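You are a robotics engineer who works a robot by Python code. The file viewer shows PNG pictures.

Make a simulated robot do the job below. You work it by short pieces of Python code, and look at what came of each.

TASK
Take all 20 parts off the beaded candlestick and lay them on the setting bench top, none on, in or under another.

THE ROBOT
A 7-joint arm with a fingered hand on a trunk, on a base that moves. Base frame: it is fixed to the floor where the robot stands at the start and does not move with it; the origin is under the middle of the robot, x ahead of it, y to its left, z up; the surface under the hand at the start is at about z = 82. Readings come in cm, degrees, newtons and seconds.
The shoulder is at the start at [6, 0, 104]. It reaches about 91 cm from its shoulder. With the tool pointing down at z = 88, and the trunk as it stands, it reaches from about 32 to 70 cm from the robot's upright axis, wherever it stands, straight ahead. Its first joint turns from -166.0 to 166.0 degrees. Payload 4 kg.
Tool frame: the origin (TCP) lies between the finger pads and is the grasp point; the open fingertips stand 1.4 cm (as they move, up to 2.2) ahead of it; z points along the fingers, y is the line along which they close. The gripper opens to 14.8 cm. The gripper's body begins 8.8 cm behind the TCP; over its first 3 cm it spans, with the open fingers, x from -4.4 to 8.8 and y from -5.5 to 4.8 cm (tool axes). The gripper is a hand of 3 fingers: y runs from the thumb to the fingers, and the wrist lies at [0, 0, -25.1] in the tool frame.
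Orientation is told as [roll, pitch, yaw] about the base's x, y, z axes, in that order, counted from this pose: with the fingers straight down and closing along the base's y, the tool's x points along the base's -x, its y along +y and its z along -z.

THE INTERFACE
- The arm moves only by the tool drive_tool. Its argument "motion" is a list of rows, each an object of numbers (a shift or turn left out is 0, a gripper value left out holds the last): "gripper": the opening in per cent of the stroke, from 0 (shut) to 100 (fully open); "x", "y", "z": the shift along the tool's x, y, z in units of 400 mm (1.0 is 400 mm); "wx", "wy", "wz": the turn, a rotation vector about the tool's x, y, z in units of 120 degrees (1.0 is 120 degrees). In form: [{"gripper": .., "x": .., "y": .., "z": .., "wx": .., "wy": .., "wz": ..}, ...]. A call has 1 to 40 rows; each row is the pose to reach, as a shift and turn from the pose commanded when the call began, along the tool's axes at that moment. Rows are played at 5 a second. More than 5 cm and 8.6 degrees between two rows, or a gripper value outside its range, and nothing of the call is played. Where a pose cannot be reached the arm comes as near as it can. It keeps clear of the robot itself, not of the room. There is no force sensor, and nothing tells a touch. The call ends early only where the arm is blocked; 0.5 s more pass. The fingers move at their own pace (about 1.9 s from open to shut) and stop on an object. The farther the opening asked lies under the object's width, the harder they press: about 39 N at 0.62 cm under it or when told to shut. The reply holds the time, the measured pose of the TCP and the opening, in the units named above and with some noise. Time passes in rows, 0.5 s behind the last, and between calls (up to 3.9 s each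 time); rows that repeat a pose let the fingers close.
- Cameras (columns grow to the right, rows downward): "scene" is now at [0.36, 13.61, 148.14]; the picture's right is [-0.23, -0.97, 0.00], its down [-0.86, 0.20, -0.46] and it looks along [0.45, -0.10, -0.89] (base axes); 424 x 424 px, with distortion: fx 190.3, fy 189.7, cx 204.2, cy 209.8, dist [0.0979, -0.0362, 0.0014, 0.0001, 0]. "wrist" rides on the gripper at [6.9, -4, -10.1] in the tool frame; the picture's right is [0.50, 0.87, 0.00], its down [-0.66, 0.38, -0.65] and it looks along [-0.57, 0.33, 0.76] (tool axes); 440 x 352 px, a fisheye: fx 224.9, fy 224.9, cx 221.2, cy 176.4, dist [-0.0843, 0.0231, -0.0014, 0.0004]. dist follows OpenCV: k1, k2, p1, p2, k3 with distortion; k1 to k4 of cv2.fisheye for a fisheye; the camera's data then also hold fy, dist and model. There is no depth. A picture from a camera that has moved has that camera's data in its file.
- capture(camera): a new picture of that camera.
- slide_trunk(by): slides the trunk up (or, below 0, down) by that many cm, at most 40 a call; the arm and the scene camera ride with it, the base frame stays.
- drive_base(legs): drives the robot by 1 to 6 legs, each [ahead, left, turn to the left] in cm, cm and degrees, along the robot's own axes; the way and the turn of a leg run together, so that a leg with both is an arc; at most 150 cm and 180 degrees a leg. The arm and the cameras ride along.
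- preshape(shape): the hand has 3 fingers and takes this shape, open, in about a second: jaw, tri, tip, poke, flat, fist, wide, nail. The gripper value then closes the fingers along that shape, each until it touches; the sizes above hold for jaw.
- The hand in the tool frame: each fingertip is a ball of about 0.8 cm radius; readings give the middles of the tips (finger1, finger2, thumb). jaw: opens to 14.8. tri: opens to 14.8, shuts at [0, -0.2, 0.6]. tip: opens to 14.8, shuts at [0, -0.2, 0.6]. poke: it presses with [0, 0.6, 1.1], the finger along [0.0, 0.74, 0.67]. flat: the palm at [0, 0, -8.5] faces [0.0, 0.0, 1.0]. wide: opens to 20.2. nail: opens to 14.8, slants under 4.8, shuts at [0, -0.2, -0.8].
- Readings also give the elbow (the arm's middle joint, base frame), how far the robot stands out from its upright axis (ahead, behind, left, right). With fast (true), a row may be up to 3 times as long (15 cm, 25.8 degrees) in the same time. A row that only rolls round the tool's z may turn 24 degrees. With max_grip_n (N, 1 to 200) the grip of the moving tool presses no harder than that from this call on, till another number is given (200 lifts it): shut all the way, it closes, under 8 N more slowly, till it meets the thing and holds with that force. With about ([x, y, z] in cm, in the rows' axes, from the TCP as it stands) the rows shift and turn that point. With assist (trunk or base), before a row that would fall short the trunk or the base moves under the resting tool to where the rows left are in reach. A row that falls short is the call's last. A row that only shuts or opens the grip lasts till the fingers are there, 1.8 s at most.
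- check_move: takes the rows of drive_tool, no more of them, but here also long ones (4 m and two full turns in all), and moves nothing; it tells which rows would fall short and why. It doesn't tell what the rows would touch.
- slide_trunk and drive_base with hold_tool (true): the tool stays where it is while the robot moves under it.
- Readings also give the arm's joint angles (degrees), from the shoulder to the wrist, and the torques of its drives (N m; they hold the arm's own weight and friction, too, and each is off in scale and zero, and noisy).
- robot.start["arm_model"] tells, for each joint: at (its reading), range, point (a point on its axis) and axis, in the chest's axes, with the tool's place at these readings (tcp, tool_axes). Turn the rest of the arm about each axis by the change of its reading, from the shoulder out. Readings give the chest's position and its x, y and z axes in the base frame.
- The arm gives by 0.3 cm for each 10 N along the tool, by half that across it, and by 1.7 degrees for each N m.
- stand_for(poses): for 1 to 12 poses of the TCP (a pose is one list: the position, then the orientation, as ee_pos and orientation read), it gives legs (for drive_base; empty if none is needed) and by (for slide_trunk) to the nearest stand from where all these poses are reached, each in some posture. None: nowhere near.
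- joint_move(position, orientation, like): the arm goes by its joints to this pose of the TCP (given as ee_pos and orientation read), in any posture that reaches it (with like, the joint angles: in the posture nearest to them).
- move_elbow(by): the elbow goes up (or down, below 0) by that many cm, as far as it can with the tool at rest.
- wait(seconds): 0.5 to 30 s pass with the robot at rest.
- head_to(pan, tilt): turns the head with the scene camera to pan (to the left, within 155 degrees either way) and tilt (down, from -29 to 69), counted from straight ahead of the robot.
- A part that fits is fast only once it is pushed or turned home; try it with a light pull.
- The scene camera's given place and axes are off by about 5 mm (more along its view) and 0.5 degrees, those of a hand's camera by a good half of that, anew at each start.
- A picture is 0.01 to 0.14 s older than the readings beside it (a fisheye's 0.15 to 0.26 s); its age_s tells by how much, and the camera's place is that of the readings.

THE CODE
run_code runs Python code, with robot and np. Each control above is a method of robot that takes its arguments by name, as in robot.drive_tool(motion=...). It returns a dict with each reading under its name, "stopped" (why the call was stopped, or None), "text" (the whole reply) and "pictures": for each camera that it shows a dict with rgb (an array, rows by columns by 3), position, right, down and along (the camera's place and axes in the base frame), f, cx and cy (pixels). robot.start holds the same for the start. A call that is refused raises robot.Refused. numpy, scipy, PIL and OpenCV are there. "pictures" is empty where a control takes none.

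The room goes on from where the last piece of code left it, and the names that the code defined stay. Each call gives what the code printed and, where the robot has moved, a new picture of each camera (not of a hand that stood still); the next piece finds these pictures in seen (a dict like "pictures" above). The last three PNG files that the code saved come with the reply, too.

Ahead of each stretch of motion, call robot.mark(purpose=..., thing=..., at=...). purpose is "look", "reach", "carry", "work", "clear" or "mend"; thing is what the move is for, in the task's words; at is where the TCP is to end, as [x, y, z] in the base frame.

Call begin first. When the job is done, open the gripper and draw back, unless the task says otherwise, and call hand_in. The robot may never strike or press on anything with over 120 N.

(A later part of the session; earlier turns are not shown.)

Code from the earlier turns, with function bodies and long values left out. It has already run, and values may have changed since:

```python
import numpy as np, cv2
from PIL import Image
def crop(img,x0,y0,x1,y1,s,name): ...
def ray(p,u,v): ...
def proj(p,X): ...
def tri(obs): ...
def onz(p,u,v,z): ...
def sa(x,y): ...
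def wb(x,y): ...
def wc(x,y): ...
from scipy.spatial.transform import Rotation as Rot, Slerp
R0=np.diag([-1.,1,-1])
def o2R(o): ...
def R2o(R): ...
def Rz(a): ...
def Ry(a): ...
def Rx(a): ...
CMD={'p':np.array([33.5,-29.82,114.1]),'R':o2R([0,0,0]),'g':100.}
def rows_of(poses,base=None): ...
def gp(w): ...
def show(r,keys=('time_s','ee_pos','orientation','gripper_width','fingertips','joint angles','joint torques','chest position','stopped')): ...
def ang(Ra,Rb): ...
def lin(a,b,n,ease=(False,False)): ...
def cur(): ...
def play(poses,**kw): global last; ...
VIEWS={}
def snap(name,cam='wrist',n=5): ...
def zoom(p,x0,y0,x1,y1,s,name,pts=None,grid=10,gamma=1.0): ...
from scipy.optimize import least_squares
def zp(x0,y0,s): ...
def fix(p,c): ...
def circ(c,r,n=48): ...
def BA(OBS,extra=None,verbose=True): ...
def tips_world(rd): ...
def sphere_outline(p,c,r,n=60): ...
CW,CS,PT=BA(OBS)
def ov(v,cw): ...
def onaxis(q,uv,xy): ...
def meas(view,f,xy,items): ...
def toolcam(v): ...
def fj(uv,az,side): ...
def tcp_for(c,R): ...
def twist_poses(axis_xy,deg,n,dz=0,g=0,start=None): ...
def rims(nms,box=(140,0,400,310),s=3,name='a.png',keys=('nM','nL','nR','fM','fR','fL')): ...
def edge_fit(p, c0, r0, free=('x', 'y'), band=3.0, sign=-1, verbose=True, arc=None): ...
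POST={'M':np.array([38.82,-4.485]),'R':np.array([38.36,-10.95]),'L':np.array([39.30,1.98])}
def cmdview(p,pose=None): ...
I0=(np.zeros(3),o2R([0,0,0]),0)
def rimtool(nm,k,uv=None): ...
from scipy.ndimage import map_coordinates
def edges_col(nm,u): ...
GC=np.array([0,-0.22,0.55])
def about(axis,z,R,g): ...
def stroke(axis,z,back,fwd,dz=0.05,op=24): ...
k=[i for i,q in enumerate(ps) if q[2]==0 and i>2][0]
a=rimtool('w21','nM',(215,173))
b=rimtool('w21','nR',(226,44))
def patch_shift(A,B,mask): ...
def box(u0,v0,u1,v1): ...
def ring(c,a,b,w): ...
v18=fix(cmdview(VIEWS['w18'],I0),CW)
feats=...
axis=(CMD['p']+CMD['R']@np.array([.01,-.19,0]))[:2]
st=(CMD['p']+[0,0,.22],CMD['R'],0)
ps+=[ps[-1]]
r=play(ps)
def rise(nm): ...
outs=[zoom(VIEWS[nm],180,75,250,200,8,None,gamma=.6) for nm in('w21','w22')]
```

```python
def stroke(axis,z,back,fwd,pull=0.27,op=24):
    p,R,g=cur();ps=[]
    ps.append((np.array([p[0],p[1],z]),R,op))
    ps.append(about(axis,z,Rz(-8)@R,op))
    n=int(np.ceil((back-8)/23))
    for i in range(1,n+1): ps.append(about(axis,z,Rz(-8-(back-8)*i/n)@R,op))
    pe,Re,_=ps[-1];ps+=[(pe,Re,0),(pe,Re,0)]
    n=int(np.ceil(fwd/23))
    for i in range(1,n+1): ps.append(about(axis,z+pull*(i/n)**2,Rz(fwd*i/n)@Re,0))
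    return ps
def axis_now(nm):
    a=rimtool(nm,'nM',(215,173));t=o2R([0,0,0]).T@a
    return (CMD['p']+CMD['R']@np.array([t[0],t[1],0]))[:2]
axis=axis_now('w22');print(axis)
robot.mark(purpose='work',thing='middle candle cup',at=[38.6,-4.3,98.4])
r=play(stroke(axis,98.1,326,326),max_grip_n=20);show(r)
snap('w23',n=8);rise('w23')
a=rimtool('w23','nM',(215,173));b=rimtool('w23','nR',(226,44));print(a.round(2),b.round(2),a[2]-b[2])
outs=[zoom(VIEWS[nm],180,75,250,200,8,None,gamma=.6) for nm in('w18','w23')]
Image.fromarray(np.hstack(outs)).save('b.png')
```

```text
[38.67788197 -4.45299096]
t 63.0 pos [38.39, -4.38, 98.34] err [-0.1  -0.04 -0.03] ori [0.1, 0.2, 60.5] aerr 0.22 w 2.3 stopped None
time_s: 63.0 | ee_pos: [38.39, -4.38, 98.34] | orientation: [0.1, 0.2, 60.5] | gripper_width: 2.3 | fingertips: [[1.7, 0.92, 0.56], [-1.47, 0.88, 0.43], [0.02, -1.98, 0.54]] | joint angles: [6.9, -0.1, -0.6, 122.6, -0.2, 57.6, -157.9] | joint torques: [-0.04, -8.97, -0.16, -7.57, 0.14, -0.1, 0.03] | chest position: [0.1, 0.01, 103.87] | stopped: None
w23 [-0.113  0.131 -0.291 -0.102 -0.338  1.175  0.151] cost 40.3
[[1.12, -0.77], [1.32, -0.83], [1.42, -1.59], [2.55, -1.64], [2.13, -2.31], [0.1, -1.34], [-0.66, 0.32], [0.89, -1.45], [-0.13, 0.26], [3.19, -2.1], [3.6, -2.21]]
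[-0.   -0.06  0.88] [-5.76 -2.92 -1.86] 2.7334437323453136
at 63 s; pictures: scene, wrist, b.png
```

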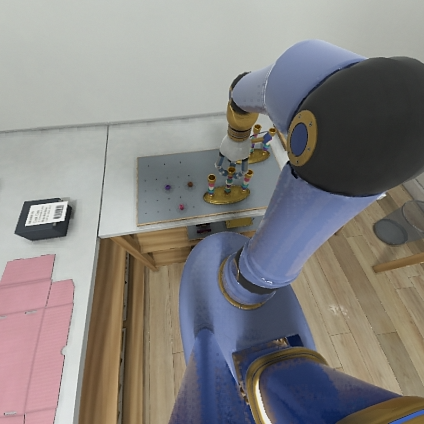

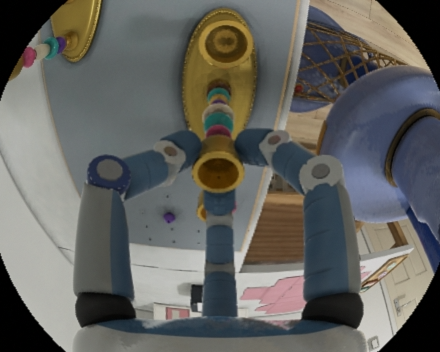

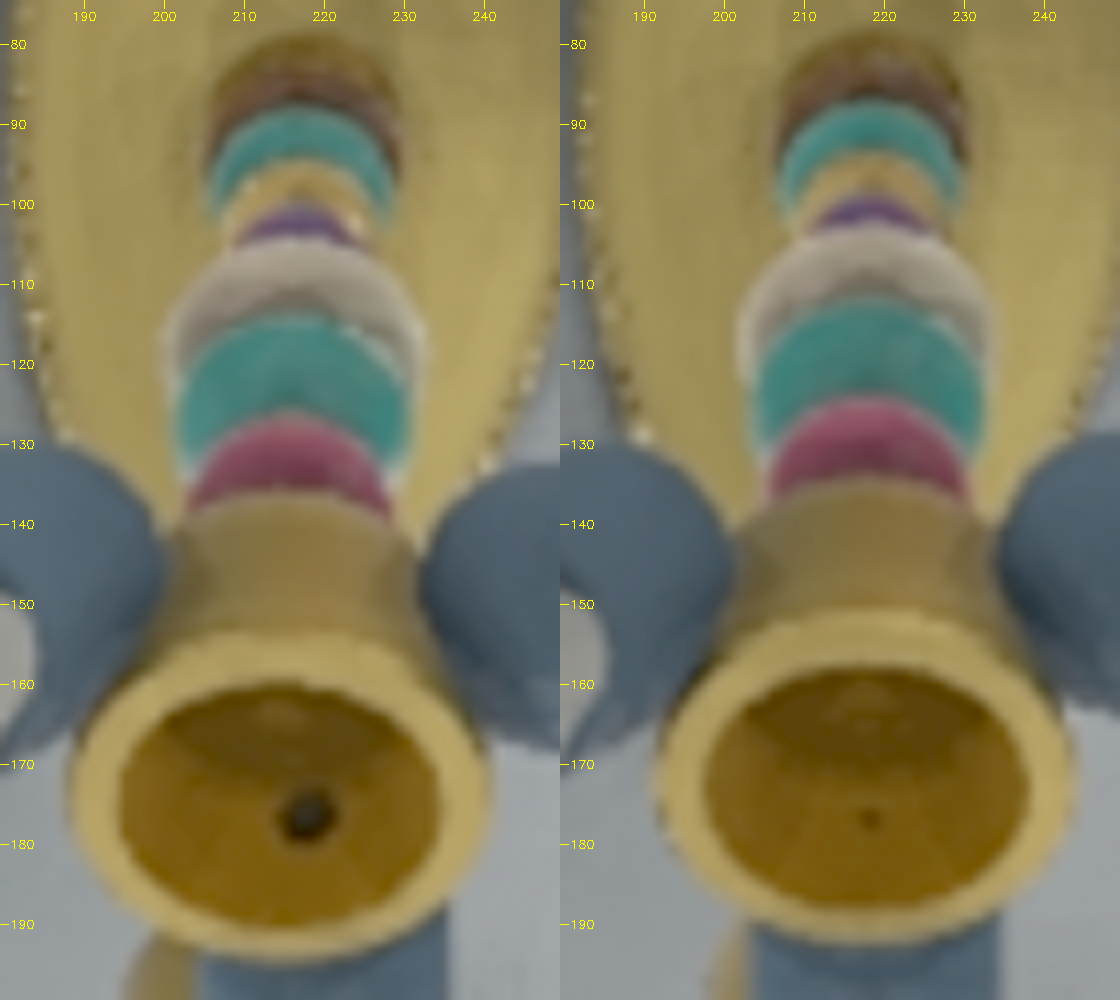

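```python
def load(r):
    T=r['joint torques'];return -(T[3]+5.85-1.6*T[5])/.30
def rise(nm):
    D=[patch_shift(VIEWS['w18']['rgb'],VIEWS[nm]['rgb'],m) for _,m,_,_ in feats]
    X=np.array([onz(v18,*uv,z) for _,_,uv,z in feats],float);U=proj(v18,X)
    def res(x):
        Y=X.copy();Y[-2:,2]+=x[6];Y=Rot.from_rotvec(x[3:6],degrees=True).apply(Y)+x[:3]
        e=proj(v18,Y)-U-np.array(D);e[8,1]*=.1;e[7,1]*=.3
        return np.r_[e.ravel()/.15,x[3:6]/[.3,.3,2]]
    s=least_squares(res,np.zeros(7));return s.x
prev='w23';zg=98.1;rs=.151
for i in range(3):
    zg+=.05;axis=axis_now(prev)
    robot.mark(purpose='work',thing='middle candle cup',at=[38.6,-4.3,round(zg+.3,1)])
    r=play(stroke(axis,zg,326,326,pull=.33),max_grip_n=20)
    prev=f'w{24+i}';snap(prev,n=8);x=rise(prev)
    print(axis.round(2),'load',round(load(r),1),r['joint torques'],'fit',x.round(3))
    if load(r)<3 or x[6]-rs>.13: break
    rs=x[6]
outs=[zoom(VIEWS[nm],180,75,250,200,8,None,gamma=.6) for nm in('w18',prev)]
Image.fromarray(np.hstack(outs)).save('b.png')
```

```text
t 71.4 pos [38.37, -4.16, 98.53] err [0.02 0.11 0.05] ori [-0.1, 0.2, 60.8] aerr 0.37 w 2.57 stopped None
[38.54 -4.38] load 0.3 [-0.49, -7.35, 0.11, -5.49, 0.35, 0.28, 0.03] fit [-0.166 -0.05  -0.542 -0.032 -0.153  2.602  0.558]
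at 71 s; pictures: scene, wrist, b.png
```

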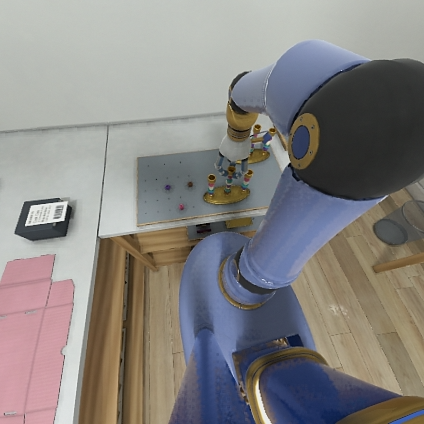

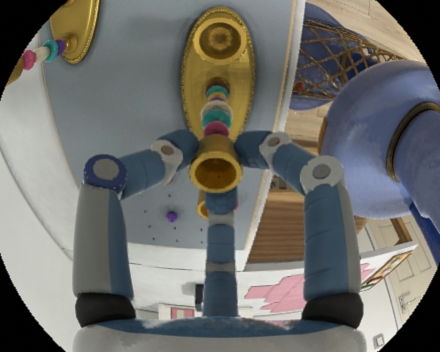

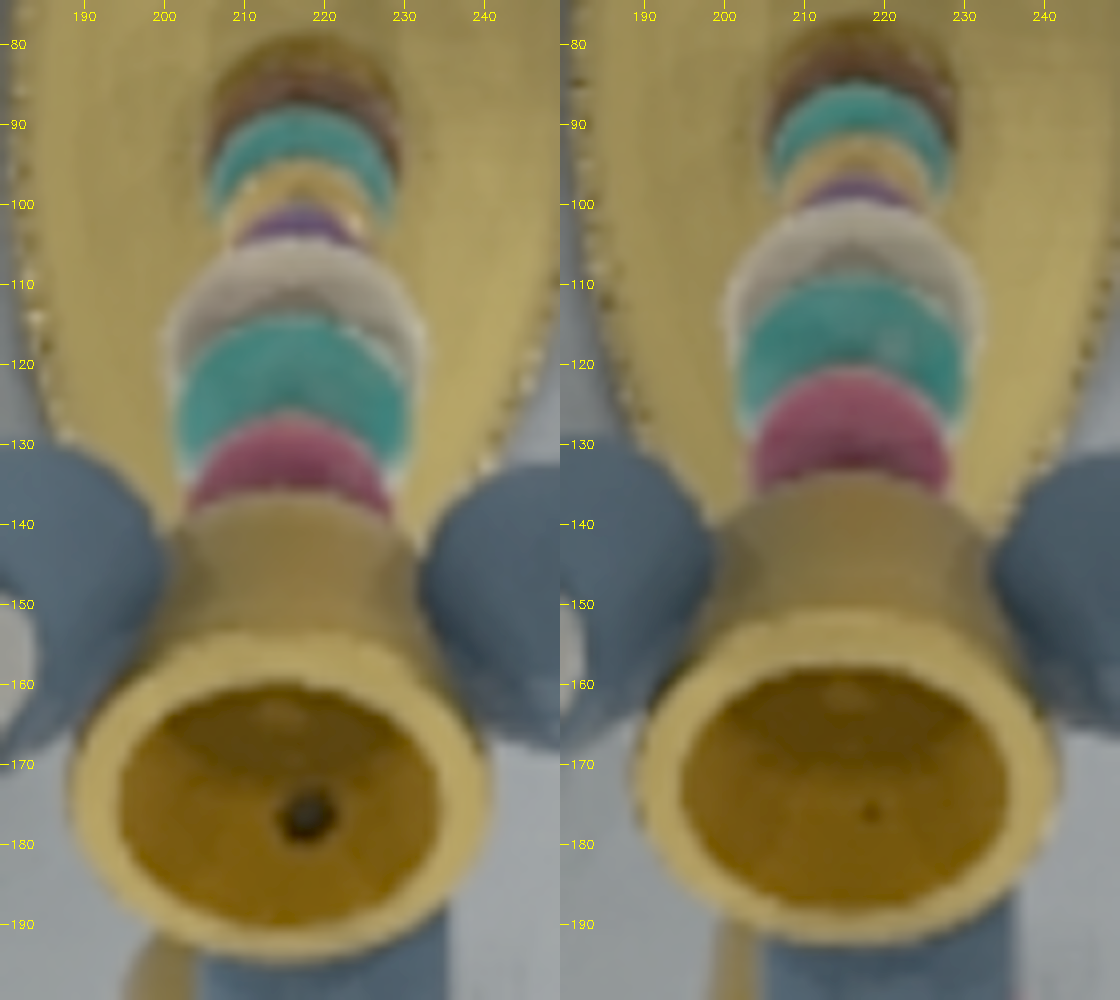

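```python
def ortho(p,z,x0,x1,y0,y1,s=12):
    xs=np.arange(x1,x0,-1/s);ys=np.arange(y1,y0,-1/s);Y,X=np.meshgrid(ys,xs)
    Pw=np.stack([X.ravel(),Y.ravel(),np.full(X.size,z)],1);U=proj(p,Pw).astype(np.float32)
    U[((Pw-p['position'])@p['along'])<0]=-10
    a=cv2.remap(p['rgb'],U[:,0].reshape(X.shape),U[:,1].reshape(X.shape),cv2.INTER_CUBIC);a=np.ascontiguousarray(a)
    for x in range(int(np.ceil(x0/5))*5,int(x1)+1,5):
        for y in range(int(np.ceil(y0/5))*5,int(y1)+1,5):
            cv2.drawMarker(a,(int((y1-y)*s),int((x1-x)*s)),(255,0,0),cv2.MARKER_CROSS,4,1)
        cv2.putText(a,str(x),(2,int((x1-x)*s)+4),0,.4,(0,0,255),1)
    for y in range(int(np.ceil(y0/5))*5,int(y1)+1,5): cv2.putText(a,str(y),(int((y1-y)*s)-8,12),0,.4,(0,0,255),1)
    return a
Image.fromarray(np.hstack([ortho(fix(VIEWS['s0'],CS),82.7,24,72,20,50,13),ortho(fix(VIEWS['w14'],CW),82.7,24,72,20,50,13),ortho(fix(VIEWS['w13'],CW),82.7,24,72,20,50,13)])).save('a.png')
Image.fromarray(np.hstack([ortho(fix(VIEWS['w0'],CW),82.7,20,66,-60,-20,14),ortho(fix(VIEWS['w1'],CW),82.7,20,66,-60,-20,14)])).save('b.png')
zoom(VIEWS['w0'],150,0,290,130,8,'c.png',gamma=.9)
```

```text
at 71 s; pictures: a.png, b.png, c.png
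```

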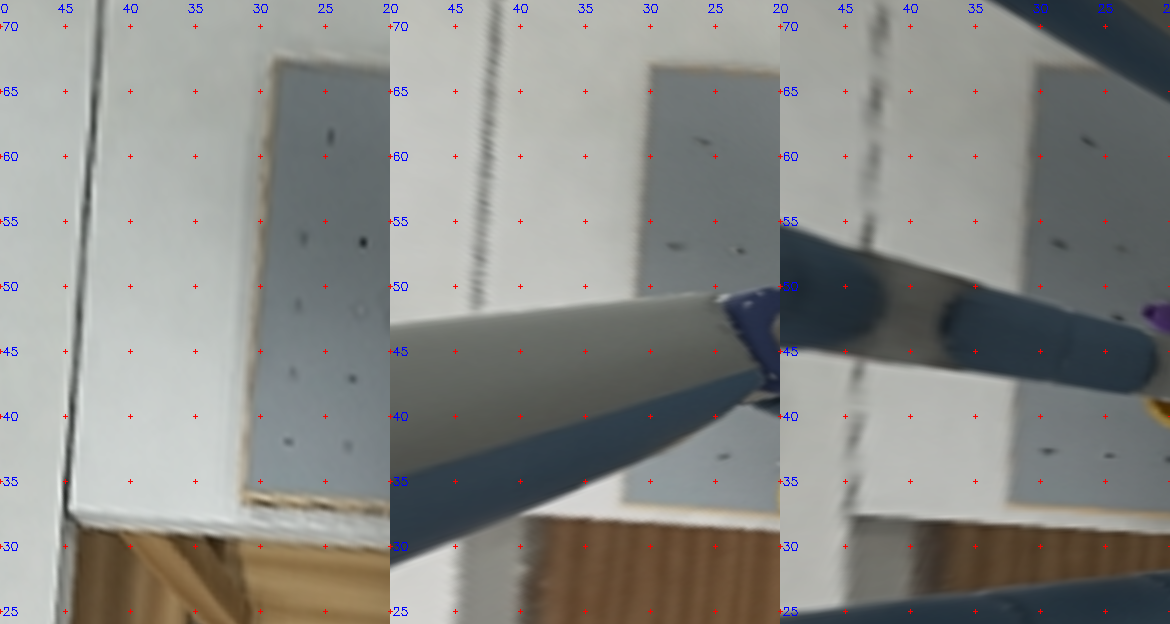

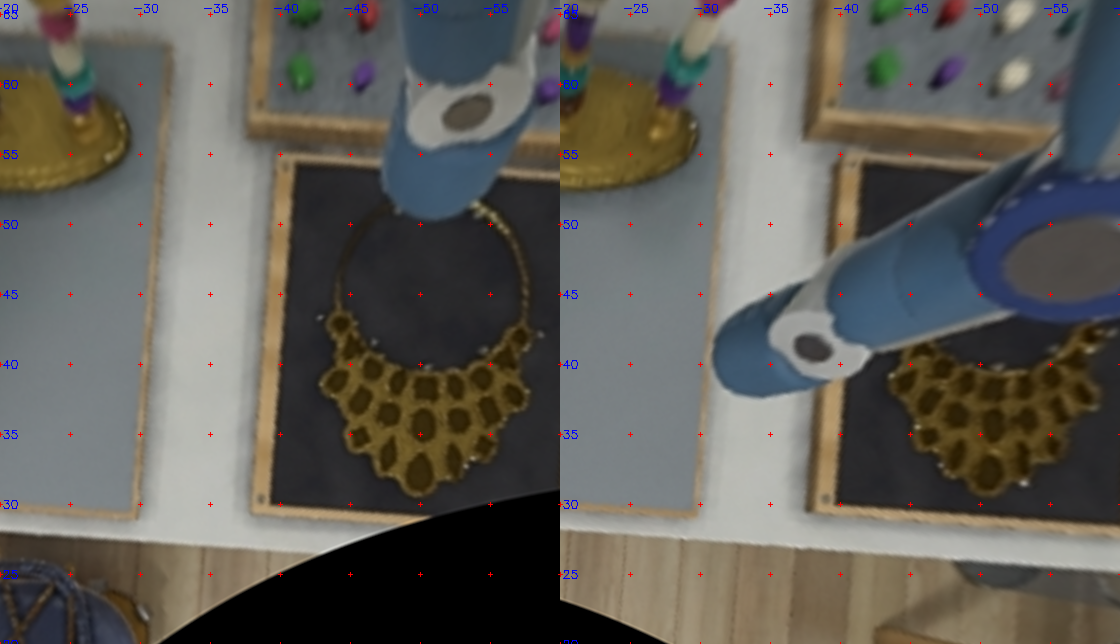

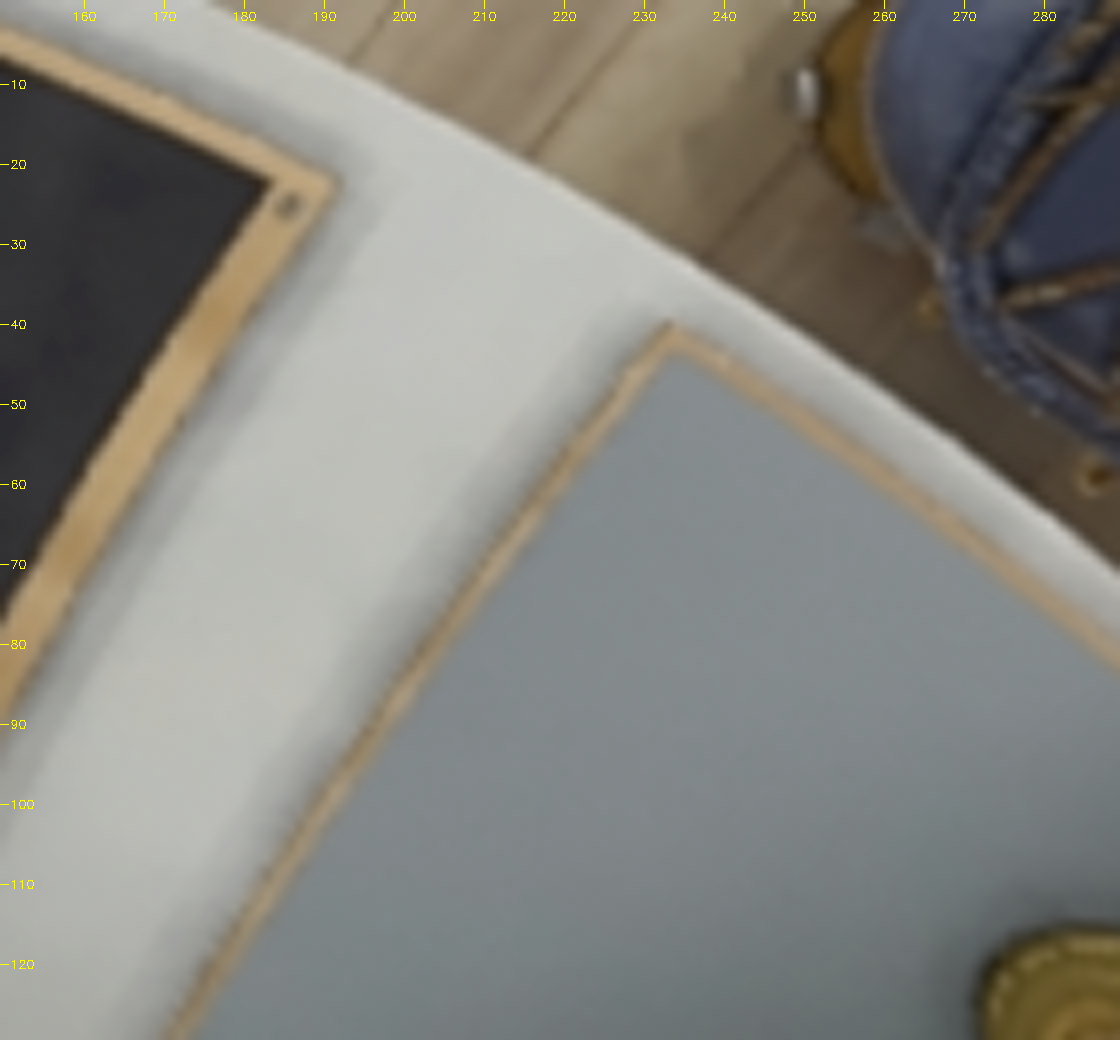

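```python
def RR(yaw,tilt=0): return Rz(yaw)@Rx(tilt)@R0
YT=np.array([R2o(CMD['R'])[2],0.])   # unwrapped yaw and tilt as commanded
def path(wps,acc=1.5,wmax=8.2,vend=None,start=None):
    """wps: (grip centre xyz, yaw, tilt, gripper, cm per row, corner radius); returns poses"""
    s0=start if start is not None else np.r_[CMD['p']+CMD['R']@GC,YT,CMD['g']]
    Pn=[np.array(s0,float)]+[np.r_[w[0],w[1],w[2],w[3]].astype(float) for w in wps]
    L=[max(np.linalg.norm((Pn[i+1]-Pn[i])[:3]),1e-3) for i in range(len(wps))]
    D=[];V=[]
    for i,w in enumerate(wps):
        ra=min(wps[i-1][5],L[i]/2,L[i-1]*.95) if i>0 else 0
        rb=min(w[5],L[i+1]/2,L[i]*.95) if i+1<len(wps) else 0
        rb=min(rb,L[i]-ra)
        a=Pn[i]+(Pn[i+1]-Pn[i])*ra/L[i];b=Pn[i+1]-(Pn[i+1]-Pn[i])*rb/L[i]
        if i>0 and ra>0:
            for t in np.linspace(0,1,30)[1:]: D.append((1-t)**2*bprev+2*t*(1-t)*Pn[i]+t*t*a);V.append(wps[i-1][4]*(1-t)+w[4]*t)
        for t in np.linspace(0,1,120)[(1 if D else 0):]: D.append(a+(b-a)*t);V.append(w[4])
        bprev=b
    D=np.array(D);V=np.array(V,float)
    dd=np.diff(D,axis=0);da=np.hypot(dd[:,3],dd[:,4]);ds=np.maximum(np.linalg.norm(dd[:,:3],axis=1),da*.15)+1e-9
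    v=np.minimum(V[1:],wmax*ds/np.maximum(da,1e-9));vv=np.r_[.35,v];vv[-1]=min(vv[-1],vend or .25)
    for i in range(1,len(vv)): vv[i]=min(vv[i],np.sqrt(vv[i-1]**2+2*acc*ds[i-1]))
    for i in range(len(vv)-2,-1,-1): vv[i]=min(vv[i],np.sqrt(vv[i+1]**2+2*acc*ds[i]))
    T=np.r_[0,np.cumsum(ds/np.minimum((vv[1:]+vv[:-1])/2,v))];n=int(np.ceil(T[-1]))
    S=np.stack([np.interp(np.arange(1,n+1)*T[-1]/n,T,D[:,k]) for k in range(6)],1)
    return [st2pose(s) for s in S],S
def st2pose(s):
    R=RR(s[3],s[4]);return (s[:3]-R@GC,R,float(np.clip(s[5],0,100)))
def state(): return np.r_[CMD['p']+CMD['R']@GC,YT,CMD['g']]
def go(S,**kw):
    r=play([st2pose(s) for s in S],**kw);YT[:]=S[-1][3:5];return r
print(YT,ang(RR(*YT),CMD['R']),state())
ZT=82.5
s=state();cupb=1.77-.55     # cup bottom under the tips' middle
dest=np.array([46.,-34.9,ZT+cupb])
ps,S=path([(s[:3]+[0,0,3.5],s[3],0,0,1.2,2),([44,-27,99],s[3]-75,0,0,4.5,7),(dest+[0,0,7],s[3]-108,0,0,4,4),(dest+[0,0,1.3],s[3]-112,0,0,2,0)])
print(len(S));print(S.round(1)[:,:4].tolist())
robot.mark(purpose='carry',thing='middle candle cup',at=(dest+[0,0,.55]).round(1).tolist())
r=go(S);show(r)
p=snap('w25');zoom(p,0,0,440,352,2.5,'a.png',gamma=.9,grid=20)
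s=snap('s25','scene');zoom(s,195,150,265,210,12,'b.png')
```

```text
[60.5  0. ] 1.2127804809930666e-14 [38.54111043 -4.37848542 97.93       60.5         0.          0.        ]
19
[[38.5, -4.4, 98.8, 60.5], [38.6, -4.5, 100.1, 60.3], [39.0, -6.2, 101.2, 54.6], [39.5, -8.5, 101.0, 46.7], [40.1, -10.9, 100.7, 38.8], [40.7, -13.3, 100.5, 30.9], [41.3, -15.7, 100.2, 23.0], [41.8, -18.1, 100.0, 15.1], [42.4, -20.4, 99.7, 7.3], [43.0, -22.8, 99.4, -0.6], [43.5, -25.1, 98.8, -8.5], [44.1, -27.2, 97.8, -16.4], [44.6, -29.3, 96.4, -24.2], [45.1, -31.2, 94.6, -32.1], [45.5, -33.1, 92.6, -40.0], [45.9, -34.6, 90.1, -46.8], [46.0, -34.9, 87.8, -49.5], [46.0, -34.9, 86.0, -50.8], [46.0, -34.9, 85.0, -51.5]]
t 75.8 pos [45.82, -34.83, 85.49] err [-0.35 -0.07 -0.08] ori [0.1, 0.3, -51.7] aerr 0.37 w 2.68 stopped None
time_s: 75.8 | ee_pos: [45.82, -34.83, 85.49] | orientation: [0.1, 0.3, -51.7] | gripper_width: 2.68 | fingertips: [[1.5, 0.97, 0.52], [-1.5, 0.9, 0.49], [0.05, -2.12, 0.42]] | joint angles: [26.8, 42.9, -21.7, 85.7, 18.1, 55.1, -92.1] | joint torques: [-0.44, -18.26, -2.07, -5.17, 0.02, -0.07, 0.06] | chest position: [0.09, 0.01, 103.87] | stopped: None
at 76 s; pictures: scene, wrist, a.png, b.png
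```

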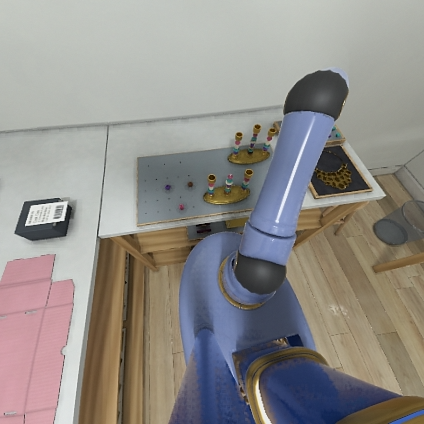

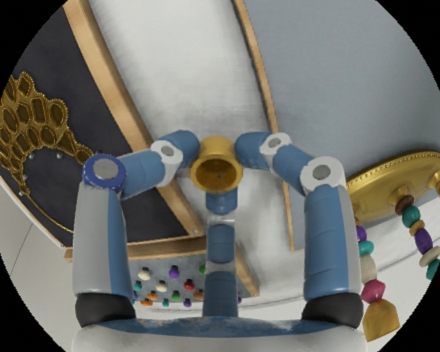

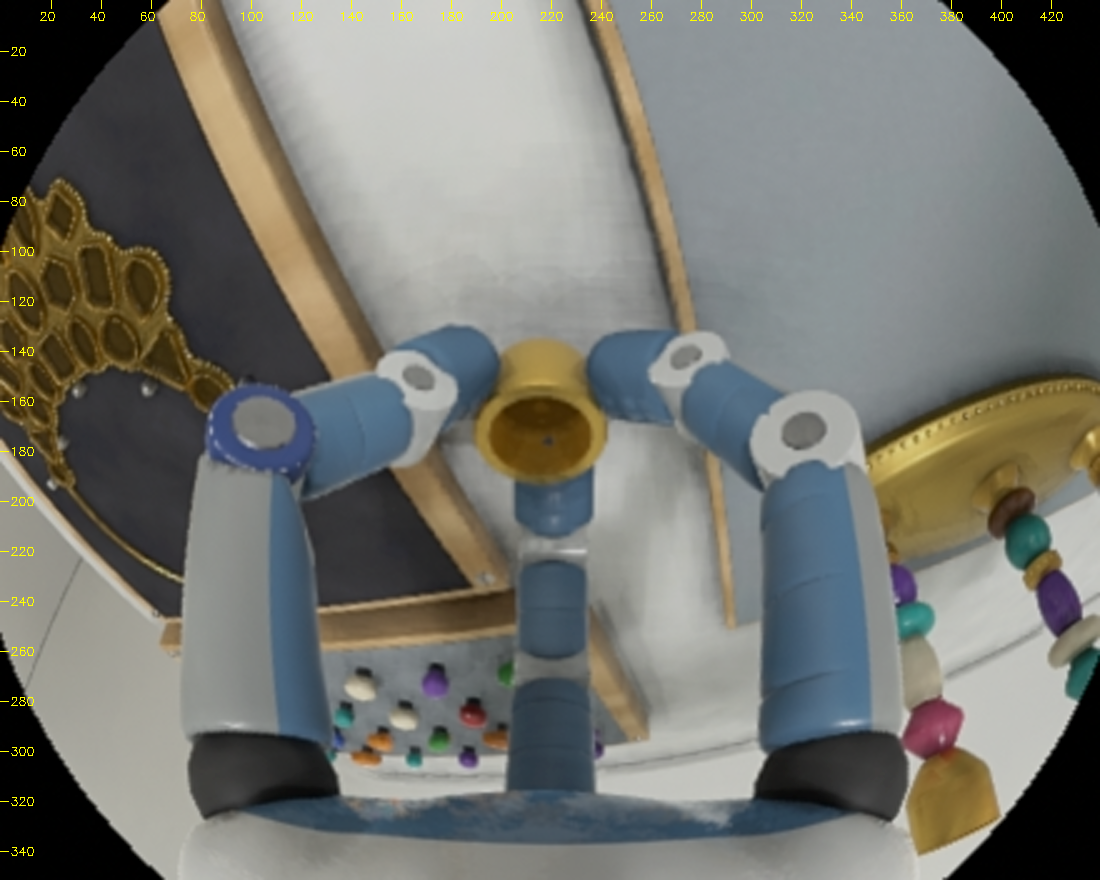

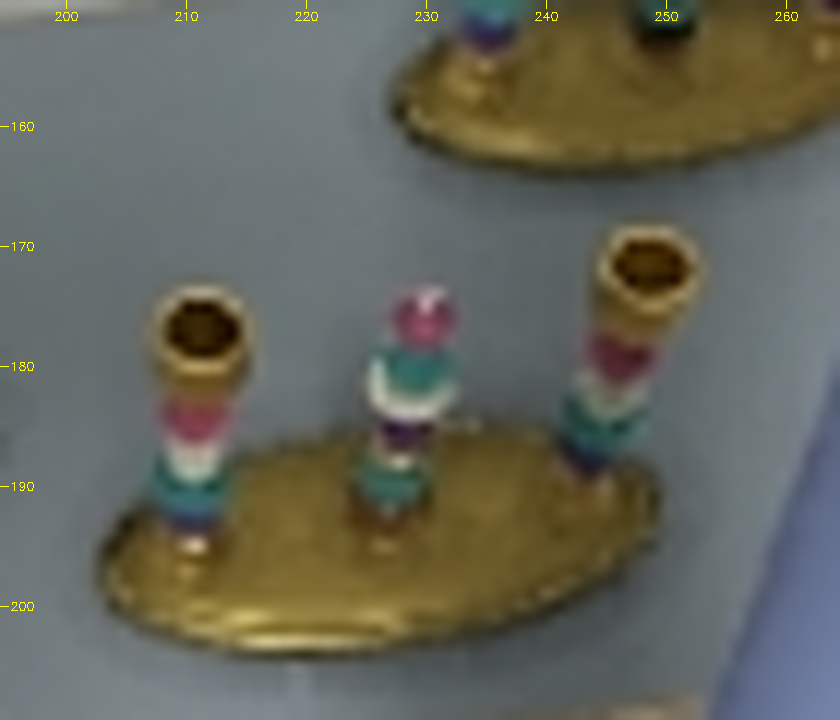

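```python
s=state()
ps,S=path([(s[:3]+[0,0,-1.45],s[3],0,0,.6,0)],vend=.15)
r=go(S);show(r)
p=snap('w26');zoom(p,140,80,300,240,6,'a.png',gamma=.9,grid=20)
```

```text
t 76.6 pos [45.98, -34.66, 84.18] err [-0.19  0.1   0.06] ori [0.1, 0.2, -51.7] aerr 0.3 w 2.68 stopped None
time_s: 76.6 | ee_pos: [45.98, -34.66, 84.18] | orientation: [0.1, 0.2, -51.7] | gripper_width: 2.68 | fingertips: [[1.5, 0.97, 0.52], [-1.5, 0.9, 0.49], [0.05, -2.12, 0.42]] | joint angles: [27.0, 44.0, -21.2, 86.0, 18.5, 53.6, -92.2] | joint torques: [-0.24, -18.18, -1.91, -4.6, -0.02, 0.05, 0.04] | chest position: [0.09, 0.01, 103.87] | stopped: None
at 77 s; pictures: scene, wrist, a.png
```

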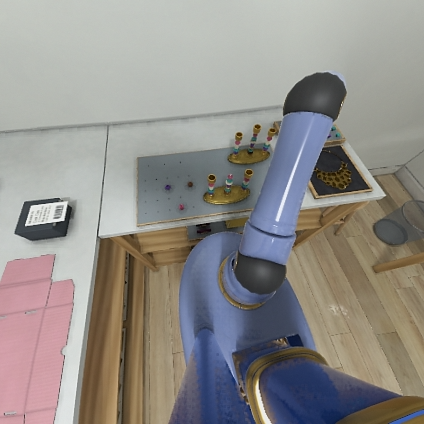

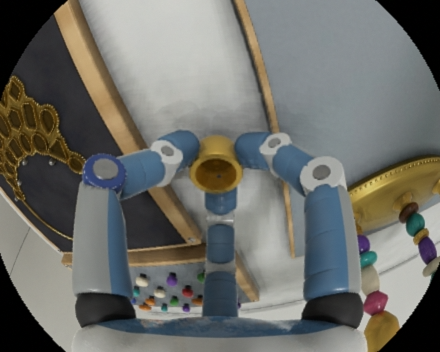

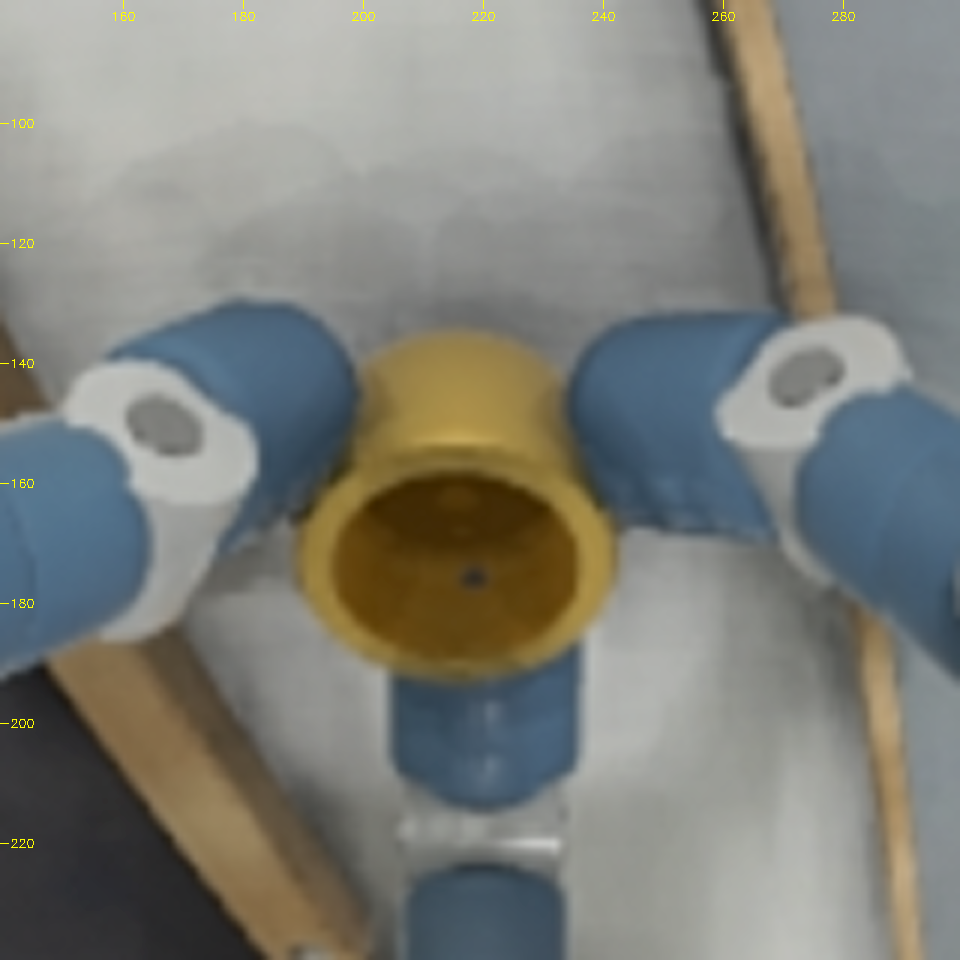

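```python
s=state();s[2]-=.25
r=go([s]);show(r)
```

```text
t 77.0 pos [45.98, -34.63, 84.13] err [-0.19  0.13  0.26] ori [0.2, 0.0, -51.7] aerr 0.28 w 2.69 stopped None
time_s: 77.0 | ee_pos: [45.98, -34.63, 84.13] | orientation: [0.2, 0.0, -51.7] | gripper_width: 2.69 | fingertips: [[1.5, 0.97, 0.52], [-1.5, 0.9, 0.49], [0.05, -2.12, 0.42]] | joint angles: [26.9, 44.1, -21.2, 86.1, 18.5, 53.3, -92.1] | joint torques: [-0.73, -13.65, -0.85, -3.61, 0.22, 0.13, 0.08] | chest position: [0.05, 0.02, 103.89] | stopped: None
at 77 s; pictures: scene, wrist
```

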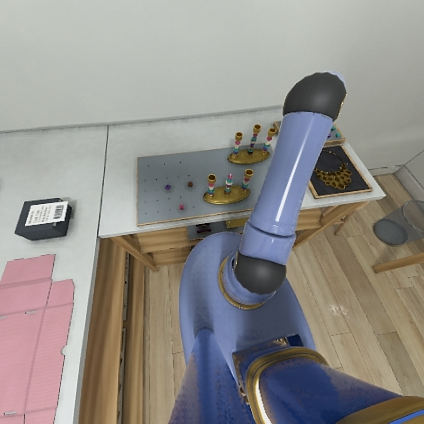

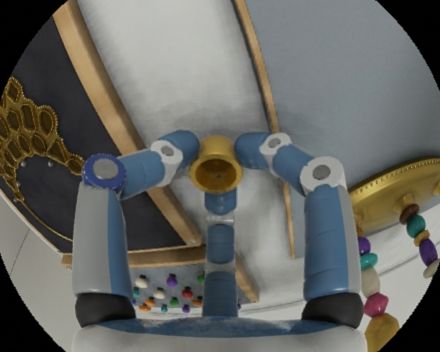

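```python
v=cmdview(VIEWS['w24'])
cR,_=edge_fit(v,onz(fix(v,CW),223,40,96.4),1.08,('x','y'),band=5)
cM=np.r_[(VIEWS['w24']['cmd'][0]+VIEWS['w24']['cmd'][1]@(o2R([0,0,0]).T@rimtool('w24','nM',(215,173))))]
print(cR,cM)
POST['R']=cR[:2];POST['M']=cM[:2];POST['L']=2*cM[:2]-cR[:2]
for k in'LMR': PT['n'+k][:2]=POST[k]
ZT=82.38
s=state();s[2]+=.22
S0_=[s.copy()];s[5]=26;S0_+=[s.copy(),s.copy()]
ps,S=path([(s[:3]+[0,0,9],s[3]-15,0,26,3,5),([*(POST['R']+[1.5,-6]),101],-160,0,27,4.5,5),([*POST['R'],100],-180,0,28,3,1.5),([*POST['R'],94.98],-184,0,28,1.5,0)],start=s)
print(len(S),S.round(1)[:,:4].tolist())
robot.mark(purpose='clear',thing='middle candle cup',at=(s[:3]+[0,0,5]).round(1).tolist())
r=go(S0_+list(S[:3]))
robot.mark(purpose='reach',thing='right candle cup',at=[*POST['R'].round(1),95.5])
ps,S=path([(s[:3]+[0,0,9],s[3]-15,0,26,3,5),([*(POST['R']+[1.5,-6]),101],-160,0,27,4.5,5),([*POST['R'],100],-180,0,28,3,1.5),([*POST['R'],94.98],-184,0,28,1.5,0)])
r=go(S);show(r)
p=snap('w27');zoom(p,0,0,440,352,2.5,'a.png',gamma=.9,grid=20)
s=snap('s27','scene');zoom(s,180,100,380,240,5,'b.png')
print(o2R([0,0,0]).T@rimtool('w27','nM',(216,172)))
```

```text
[ 38.376 -10.875  96.4  ] 1.08 rms 0.11
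[ 38.37596834 -10.87456797  96.4       ] [38.54145848 -4.36718734 99.43631122]
21 [[46.0, -34.9, 84.6, -53.3], [46.0, -34.9, 87.0, -57.3], [45.9, -34.6, 90.0, -63.7], [45.5, -33.6, 92.2, -71.7], [45.1, -32.3, 93.5, -79.7], [44.6, -30.8, 94.5, -87.7], [44.1, -29.3, 95.2, -95.7], [43.6, -27.7, 95.9, -103.6], [43.0, -26.2, 96.6, -111.6], [42.5, -24.7, 97.3, -119.6], [42.0, -23.1, 98.1, -127.6], [41.5, -21.6, 98.8, -135.5], [41.0, -20.0, 99.5, -143.5], [40.4, -18.5, 100.2, -151.5], [39.9, -16.7, 100.6, -159.4], [39.3, -14.6, 100.6, -167.4], [38.7, -12.3, 100.2, -175.3], [38.4, -10.9, 98.9, -180.8], [38.4, -10.9, 97.4, -182.1], [38.4, -10.9, 95.9, -183.3], [38.4, -10.9, 95.0, -184.0]]
t 79.5 pos [46.19, -34.53, 90.55] err [ 0.1  -0.05 -0.04] ori [0.1, 0.0, -63.9] aerr 0.19 w 3.86 stopped None
t 83.7 pos [38.51, -11.24, 95.43] err [ 0.15 -0.15 -0.1 ] ori [0.0, -0.2, 175.7] aerr 0.36 w 4.0 stopped None
time_s: 83.7 | ee_pos: [38.51, -11.24, 95.43] | orientation: [0.0, -0.2, 175.7] | gripper_width: 4.0 | fingertips: [[2.5, 1.36, 0.59], [-2.38, 1.37, 0.6], [0.01, -2.86, 0.55]] | joint angles: [-26.8, 6.8, -48.5, 122.6, 6.3, 53.1, 69.0] | joint torques: [0.03, -6.79, -0.65, -5.18, 0.09, -0.13, 0.09] | chest position: [0.07, 0.01, 103.86] | stopped: None
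[-0.40173393 -0.00190644 -0.77635485]
at 84 s; pictures: scene, wrist, a.png, b.png
```

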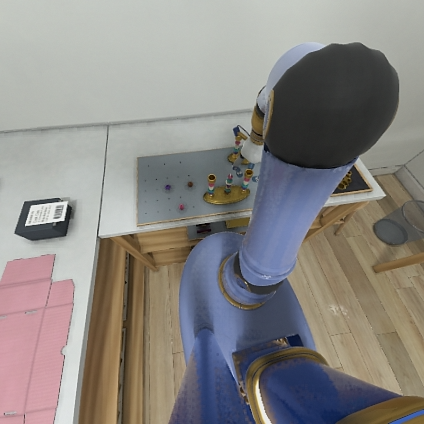

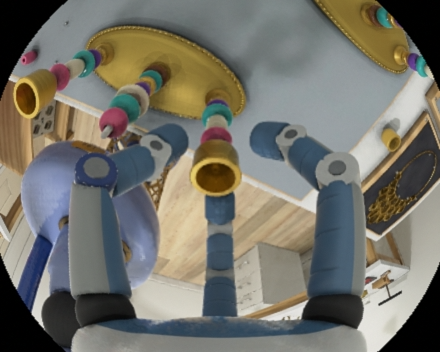

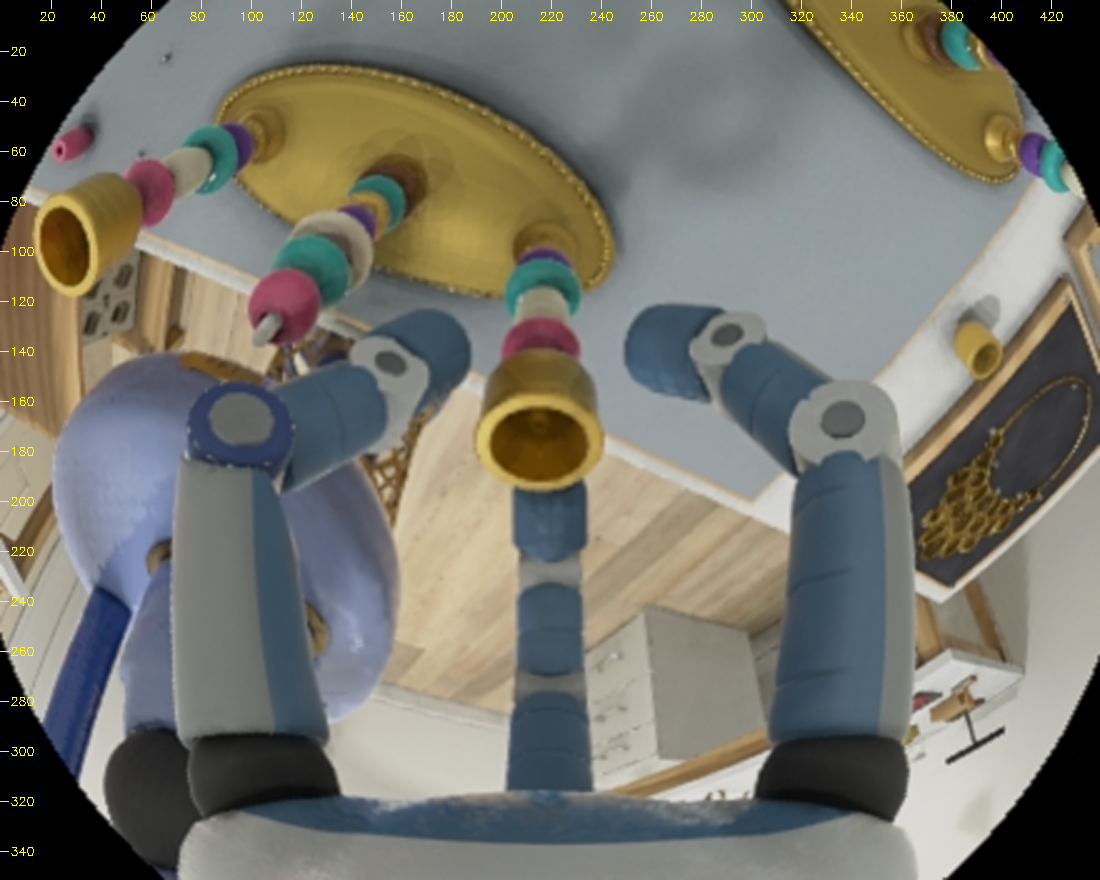

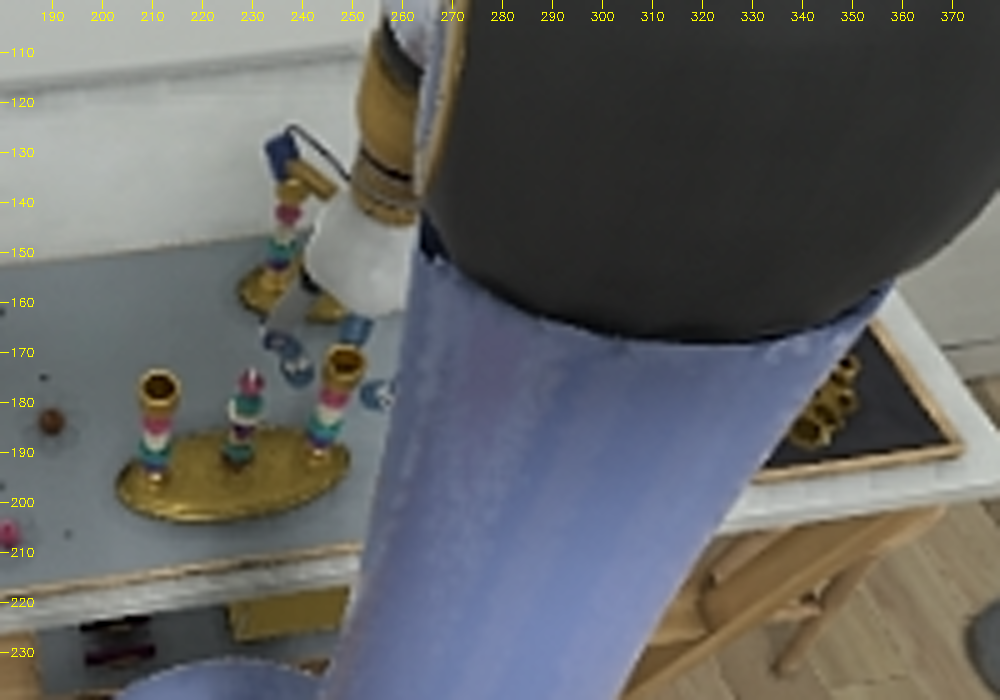

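```python
CW=CW+np.array([0,-.068,-.059,0,0,0])
GC=np.array([0.04,-0.22,0.55])
def cup_tool(nm,h=.95):
    v=cmdview(VIEWS[nm],I0);c,_=edge_fit(v,onz(fix(v,CW),216,173,h),1.08,('x','y'),band=5,verbose=False);return (R0.T@c)[:2]
def tips_centre(r):
    T=np.array(r['fingertips'])[:,:2];A=2*(T[1:]-T[0]);b=(T[1:]**2).sum(1)-(T[0]**2).sum();c=np.linalg.solve(A,b);return c,np.linalg.norm(T[0]-c)
def world_axis(t): return (CMD['p']+CMD['R']@np.array([t[0],t[1],0]))[:2]
t=cup_tool('w27');axis=world_axis(t);print(t,axis)
def screw_rows(axis,zc,y0,y1,pull):
    n=int(np.ceil(abs(y1-y0)/23));return [np.r_[axis,zc+pull*(i/n)**2,y0+(y1-y0)*i/n,0,0] for i in range(1,n+1)]
def rewind_rows(axis,zc,y1,op=24):
    s=state();s[2]=zc;s[5]=op;S=[s.copy(),np.r_[axis,zc,s[3]-8,0,op]];y0=s[3]-8
    n=int(np.ceil(abs(y1-y0)/23));S+=[np.r_[axis,zc,y0+(y1-y0)*i/n,0,op] for i in range(1,n+1)]
    return S+[np.r_[axis,zc,y1,0,0]]*2
zc=94.95;YE=57.
robot.mark(purpose='work',thing='right candle cup',at=[*axis.round(1),95.6])
S=[np.r_[axis,zc,YT,28],np.r_[axis,zc,YT,0],np.r_[axis,zc,YT,0]]+screw_rows(axis,zc,YT[0],YE,.04)
r=go(S,max_grip_n=28);show(r)
p=snap('w28');zoom(p,60,0,380,260,3,'a.png',gamma=.9,grid=20)
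print(cup_tool('w28'),tips_centre(r),load(r))
```

```text
[-0.19350837 -0.11004433] [ 38.17526122 -10.97075733]
t 87.9 pos [37.92, -10.82, 95.44] err [-0.09 -0.   -0.1 ] ori [-0.2, 0.4, 57.0] aerr 0.45 w 2.21 stopped None
time_s: 87.9 | ee_pos: [37.92, -10.82, 95.44] | orientation: [-0.2, 0.4, 57.0] | gripper_width: 2.21 | fingertips: [[2.03, 0.48, 0.62], [-1.0, 1.18, 0.42], [0.03, -1.89, 0.52]] | joint angles: [-6.3, 4.0, -25.7, 123.9, 1.7, 52.5, -167.4] | joint torques: [-0.15, -9.4, -0.25, -7.06, 0.26, 0.12, 0.06] | chest position: [0.1, 0.01, 103.85] | stopped: None
[ 0.19084268 -0.1339642 ] (array([ 0.30225746, -0.09087128]), np.float64(1.819612127185466)) 4.673333333333333
at 88 s; pictures: scene, wrist, a.png
```

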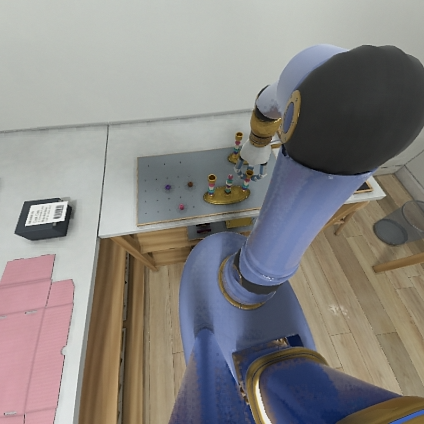

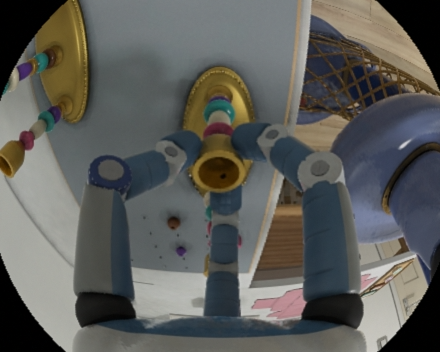

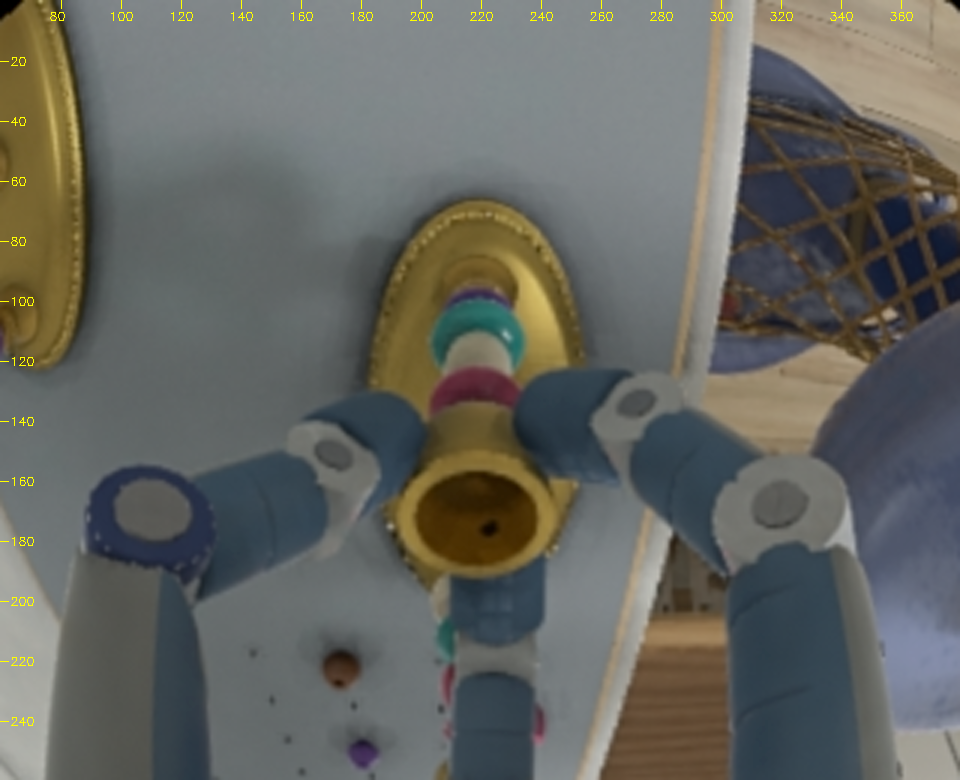

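```python
def screw_rows(axis,zc,y0,y1,pull):
    n=int(np.ceil(abs(y1-y0)/23));return [np.r_[axis,zc+.045*i/n+pull*np.clip((i-n+4)/4,0,1),y0+(y1-y0)*i/n,0,0] for i in range(1,n+1)]
def unscrew(thing,zc,YE,nmax,prev,pulls):
    for i in range(nmax):
        t=(cup_tool(prev)+tips_centre(last)[0])/2;axis=world_axis(t);zc+=.045
        robot.mark(purpose='work',thing=thing,at=[*axis.round(1),round(zc+.8,1)])
        S=rewind_rows(axis,zc,YE-328)+screw_rows(axis,zc,YE-328,YE,pulls[i])
        r=go(S,max_grip_n=20);prev=f'w{len(VIEWS)+100}';snap(prev)
        print('  axis',axis.round(2),'t',t.round(2),'load',round(load(r),1),r['joint torques'],r['fingertips'],'q7',r['joint angles'][6])
        if pulls[i]>.2 and load(r)<2: break
    return zc,prev
zc,prev=unscrew('right candle cup',zc,56.,4,'w28',[0,0,.3,.3])
outs=[zoom(VIEWS[nm],180,75,260,200,8,None,gamma=.6) for nm in('w28',prev)]
Image.fromarray(np.hstack(outs)).save('b.png')
```

```text
t 97.0 pos [37.68, -11.02, 95.53] err [-0.13 -0.09 -0.06] ori [0.3, -0.1, 55.9] aerr 0.33 w 2.64 stopped None
  axis [ 37.97 -11.09] t [ 0.25 -0.11] load -0.9 [-0.21, -8.88, -0.61, -5.2, -0.33, 0.23, 0.02] [[1.47, 0.91, 0.44], [-1.6, 0.93, 0.46], [0.08, -2.17, 0.53]] q7 -167.2
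t 105.7 pos [37.91, -11.02, 95.62] err [ 0.05 -0.14 -0.02] ori [-0.1, 0.0, 56.1] aerr 0.14 w 2.43 stopped None
  axis [ 38.02 -11.04] t [-0.03 -0.23] load 0.3 [-0.78, -8.45, 0.09, -5.01, 0.07, 0.58, 0.07] [[1.63, 0.92, 0.55], [-1.42, 0.91, 0.47], [0.01, -2.04, 0.48]] q7 -166.9
t 114.4 pos [37.74, -10.86, 95.8] err [-0.04  0.07 -0.18] ori [0.2, 0.0, 56.1] aerr 0.22 w 2.53 stopped None
  axis [ 37.94 -11.08] t [ 0.13 -0.18] load 7.7 [0.55, -10.54, -0.91, -8.25, -0.43, -0.05, 0.07] [[1.47, 0.89, 0.56], [-1.25, 0.77, 0.5], [0.04, -2.2, 0.42]] q7 -166.4
t 122.8 pos [37.72, -11.04, 96.04] err [-0.12  0.08  0.02] ori [0.2, 0.0, 56.1] aerr 0.22 w 2.61 stopped None
  axis [ 38.   -11.28] t [ 0.17 -0.38] load -0.3 [0.31, -8.87, -0.33, -5.72, -0.03, 0.02, 0.04] [[1.47, 0.87, 0.6], [-1.42, 1.01, 0.49], [0.0, -2.06, 0.5]] q7 -166.3
at 123 s; pictures: scene, wrist, b.png
```

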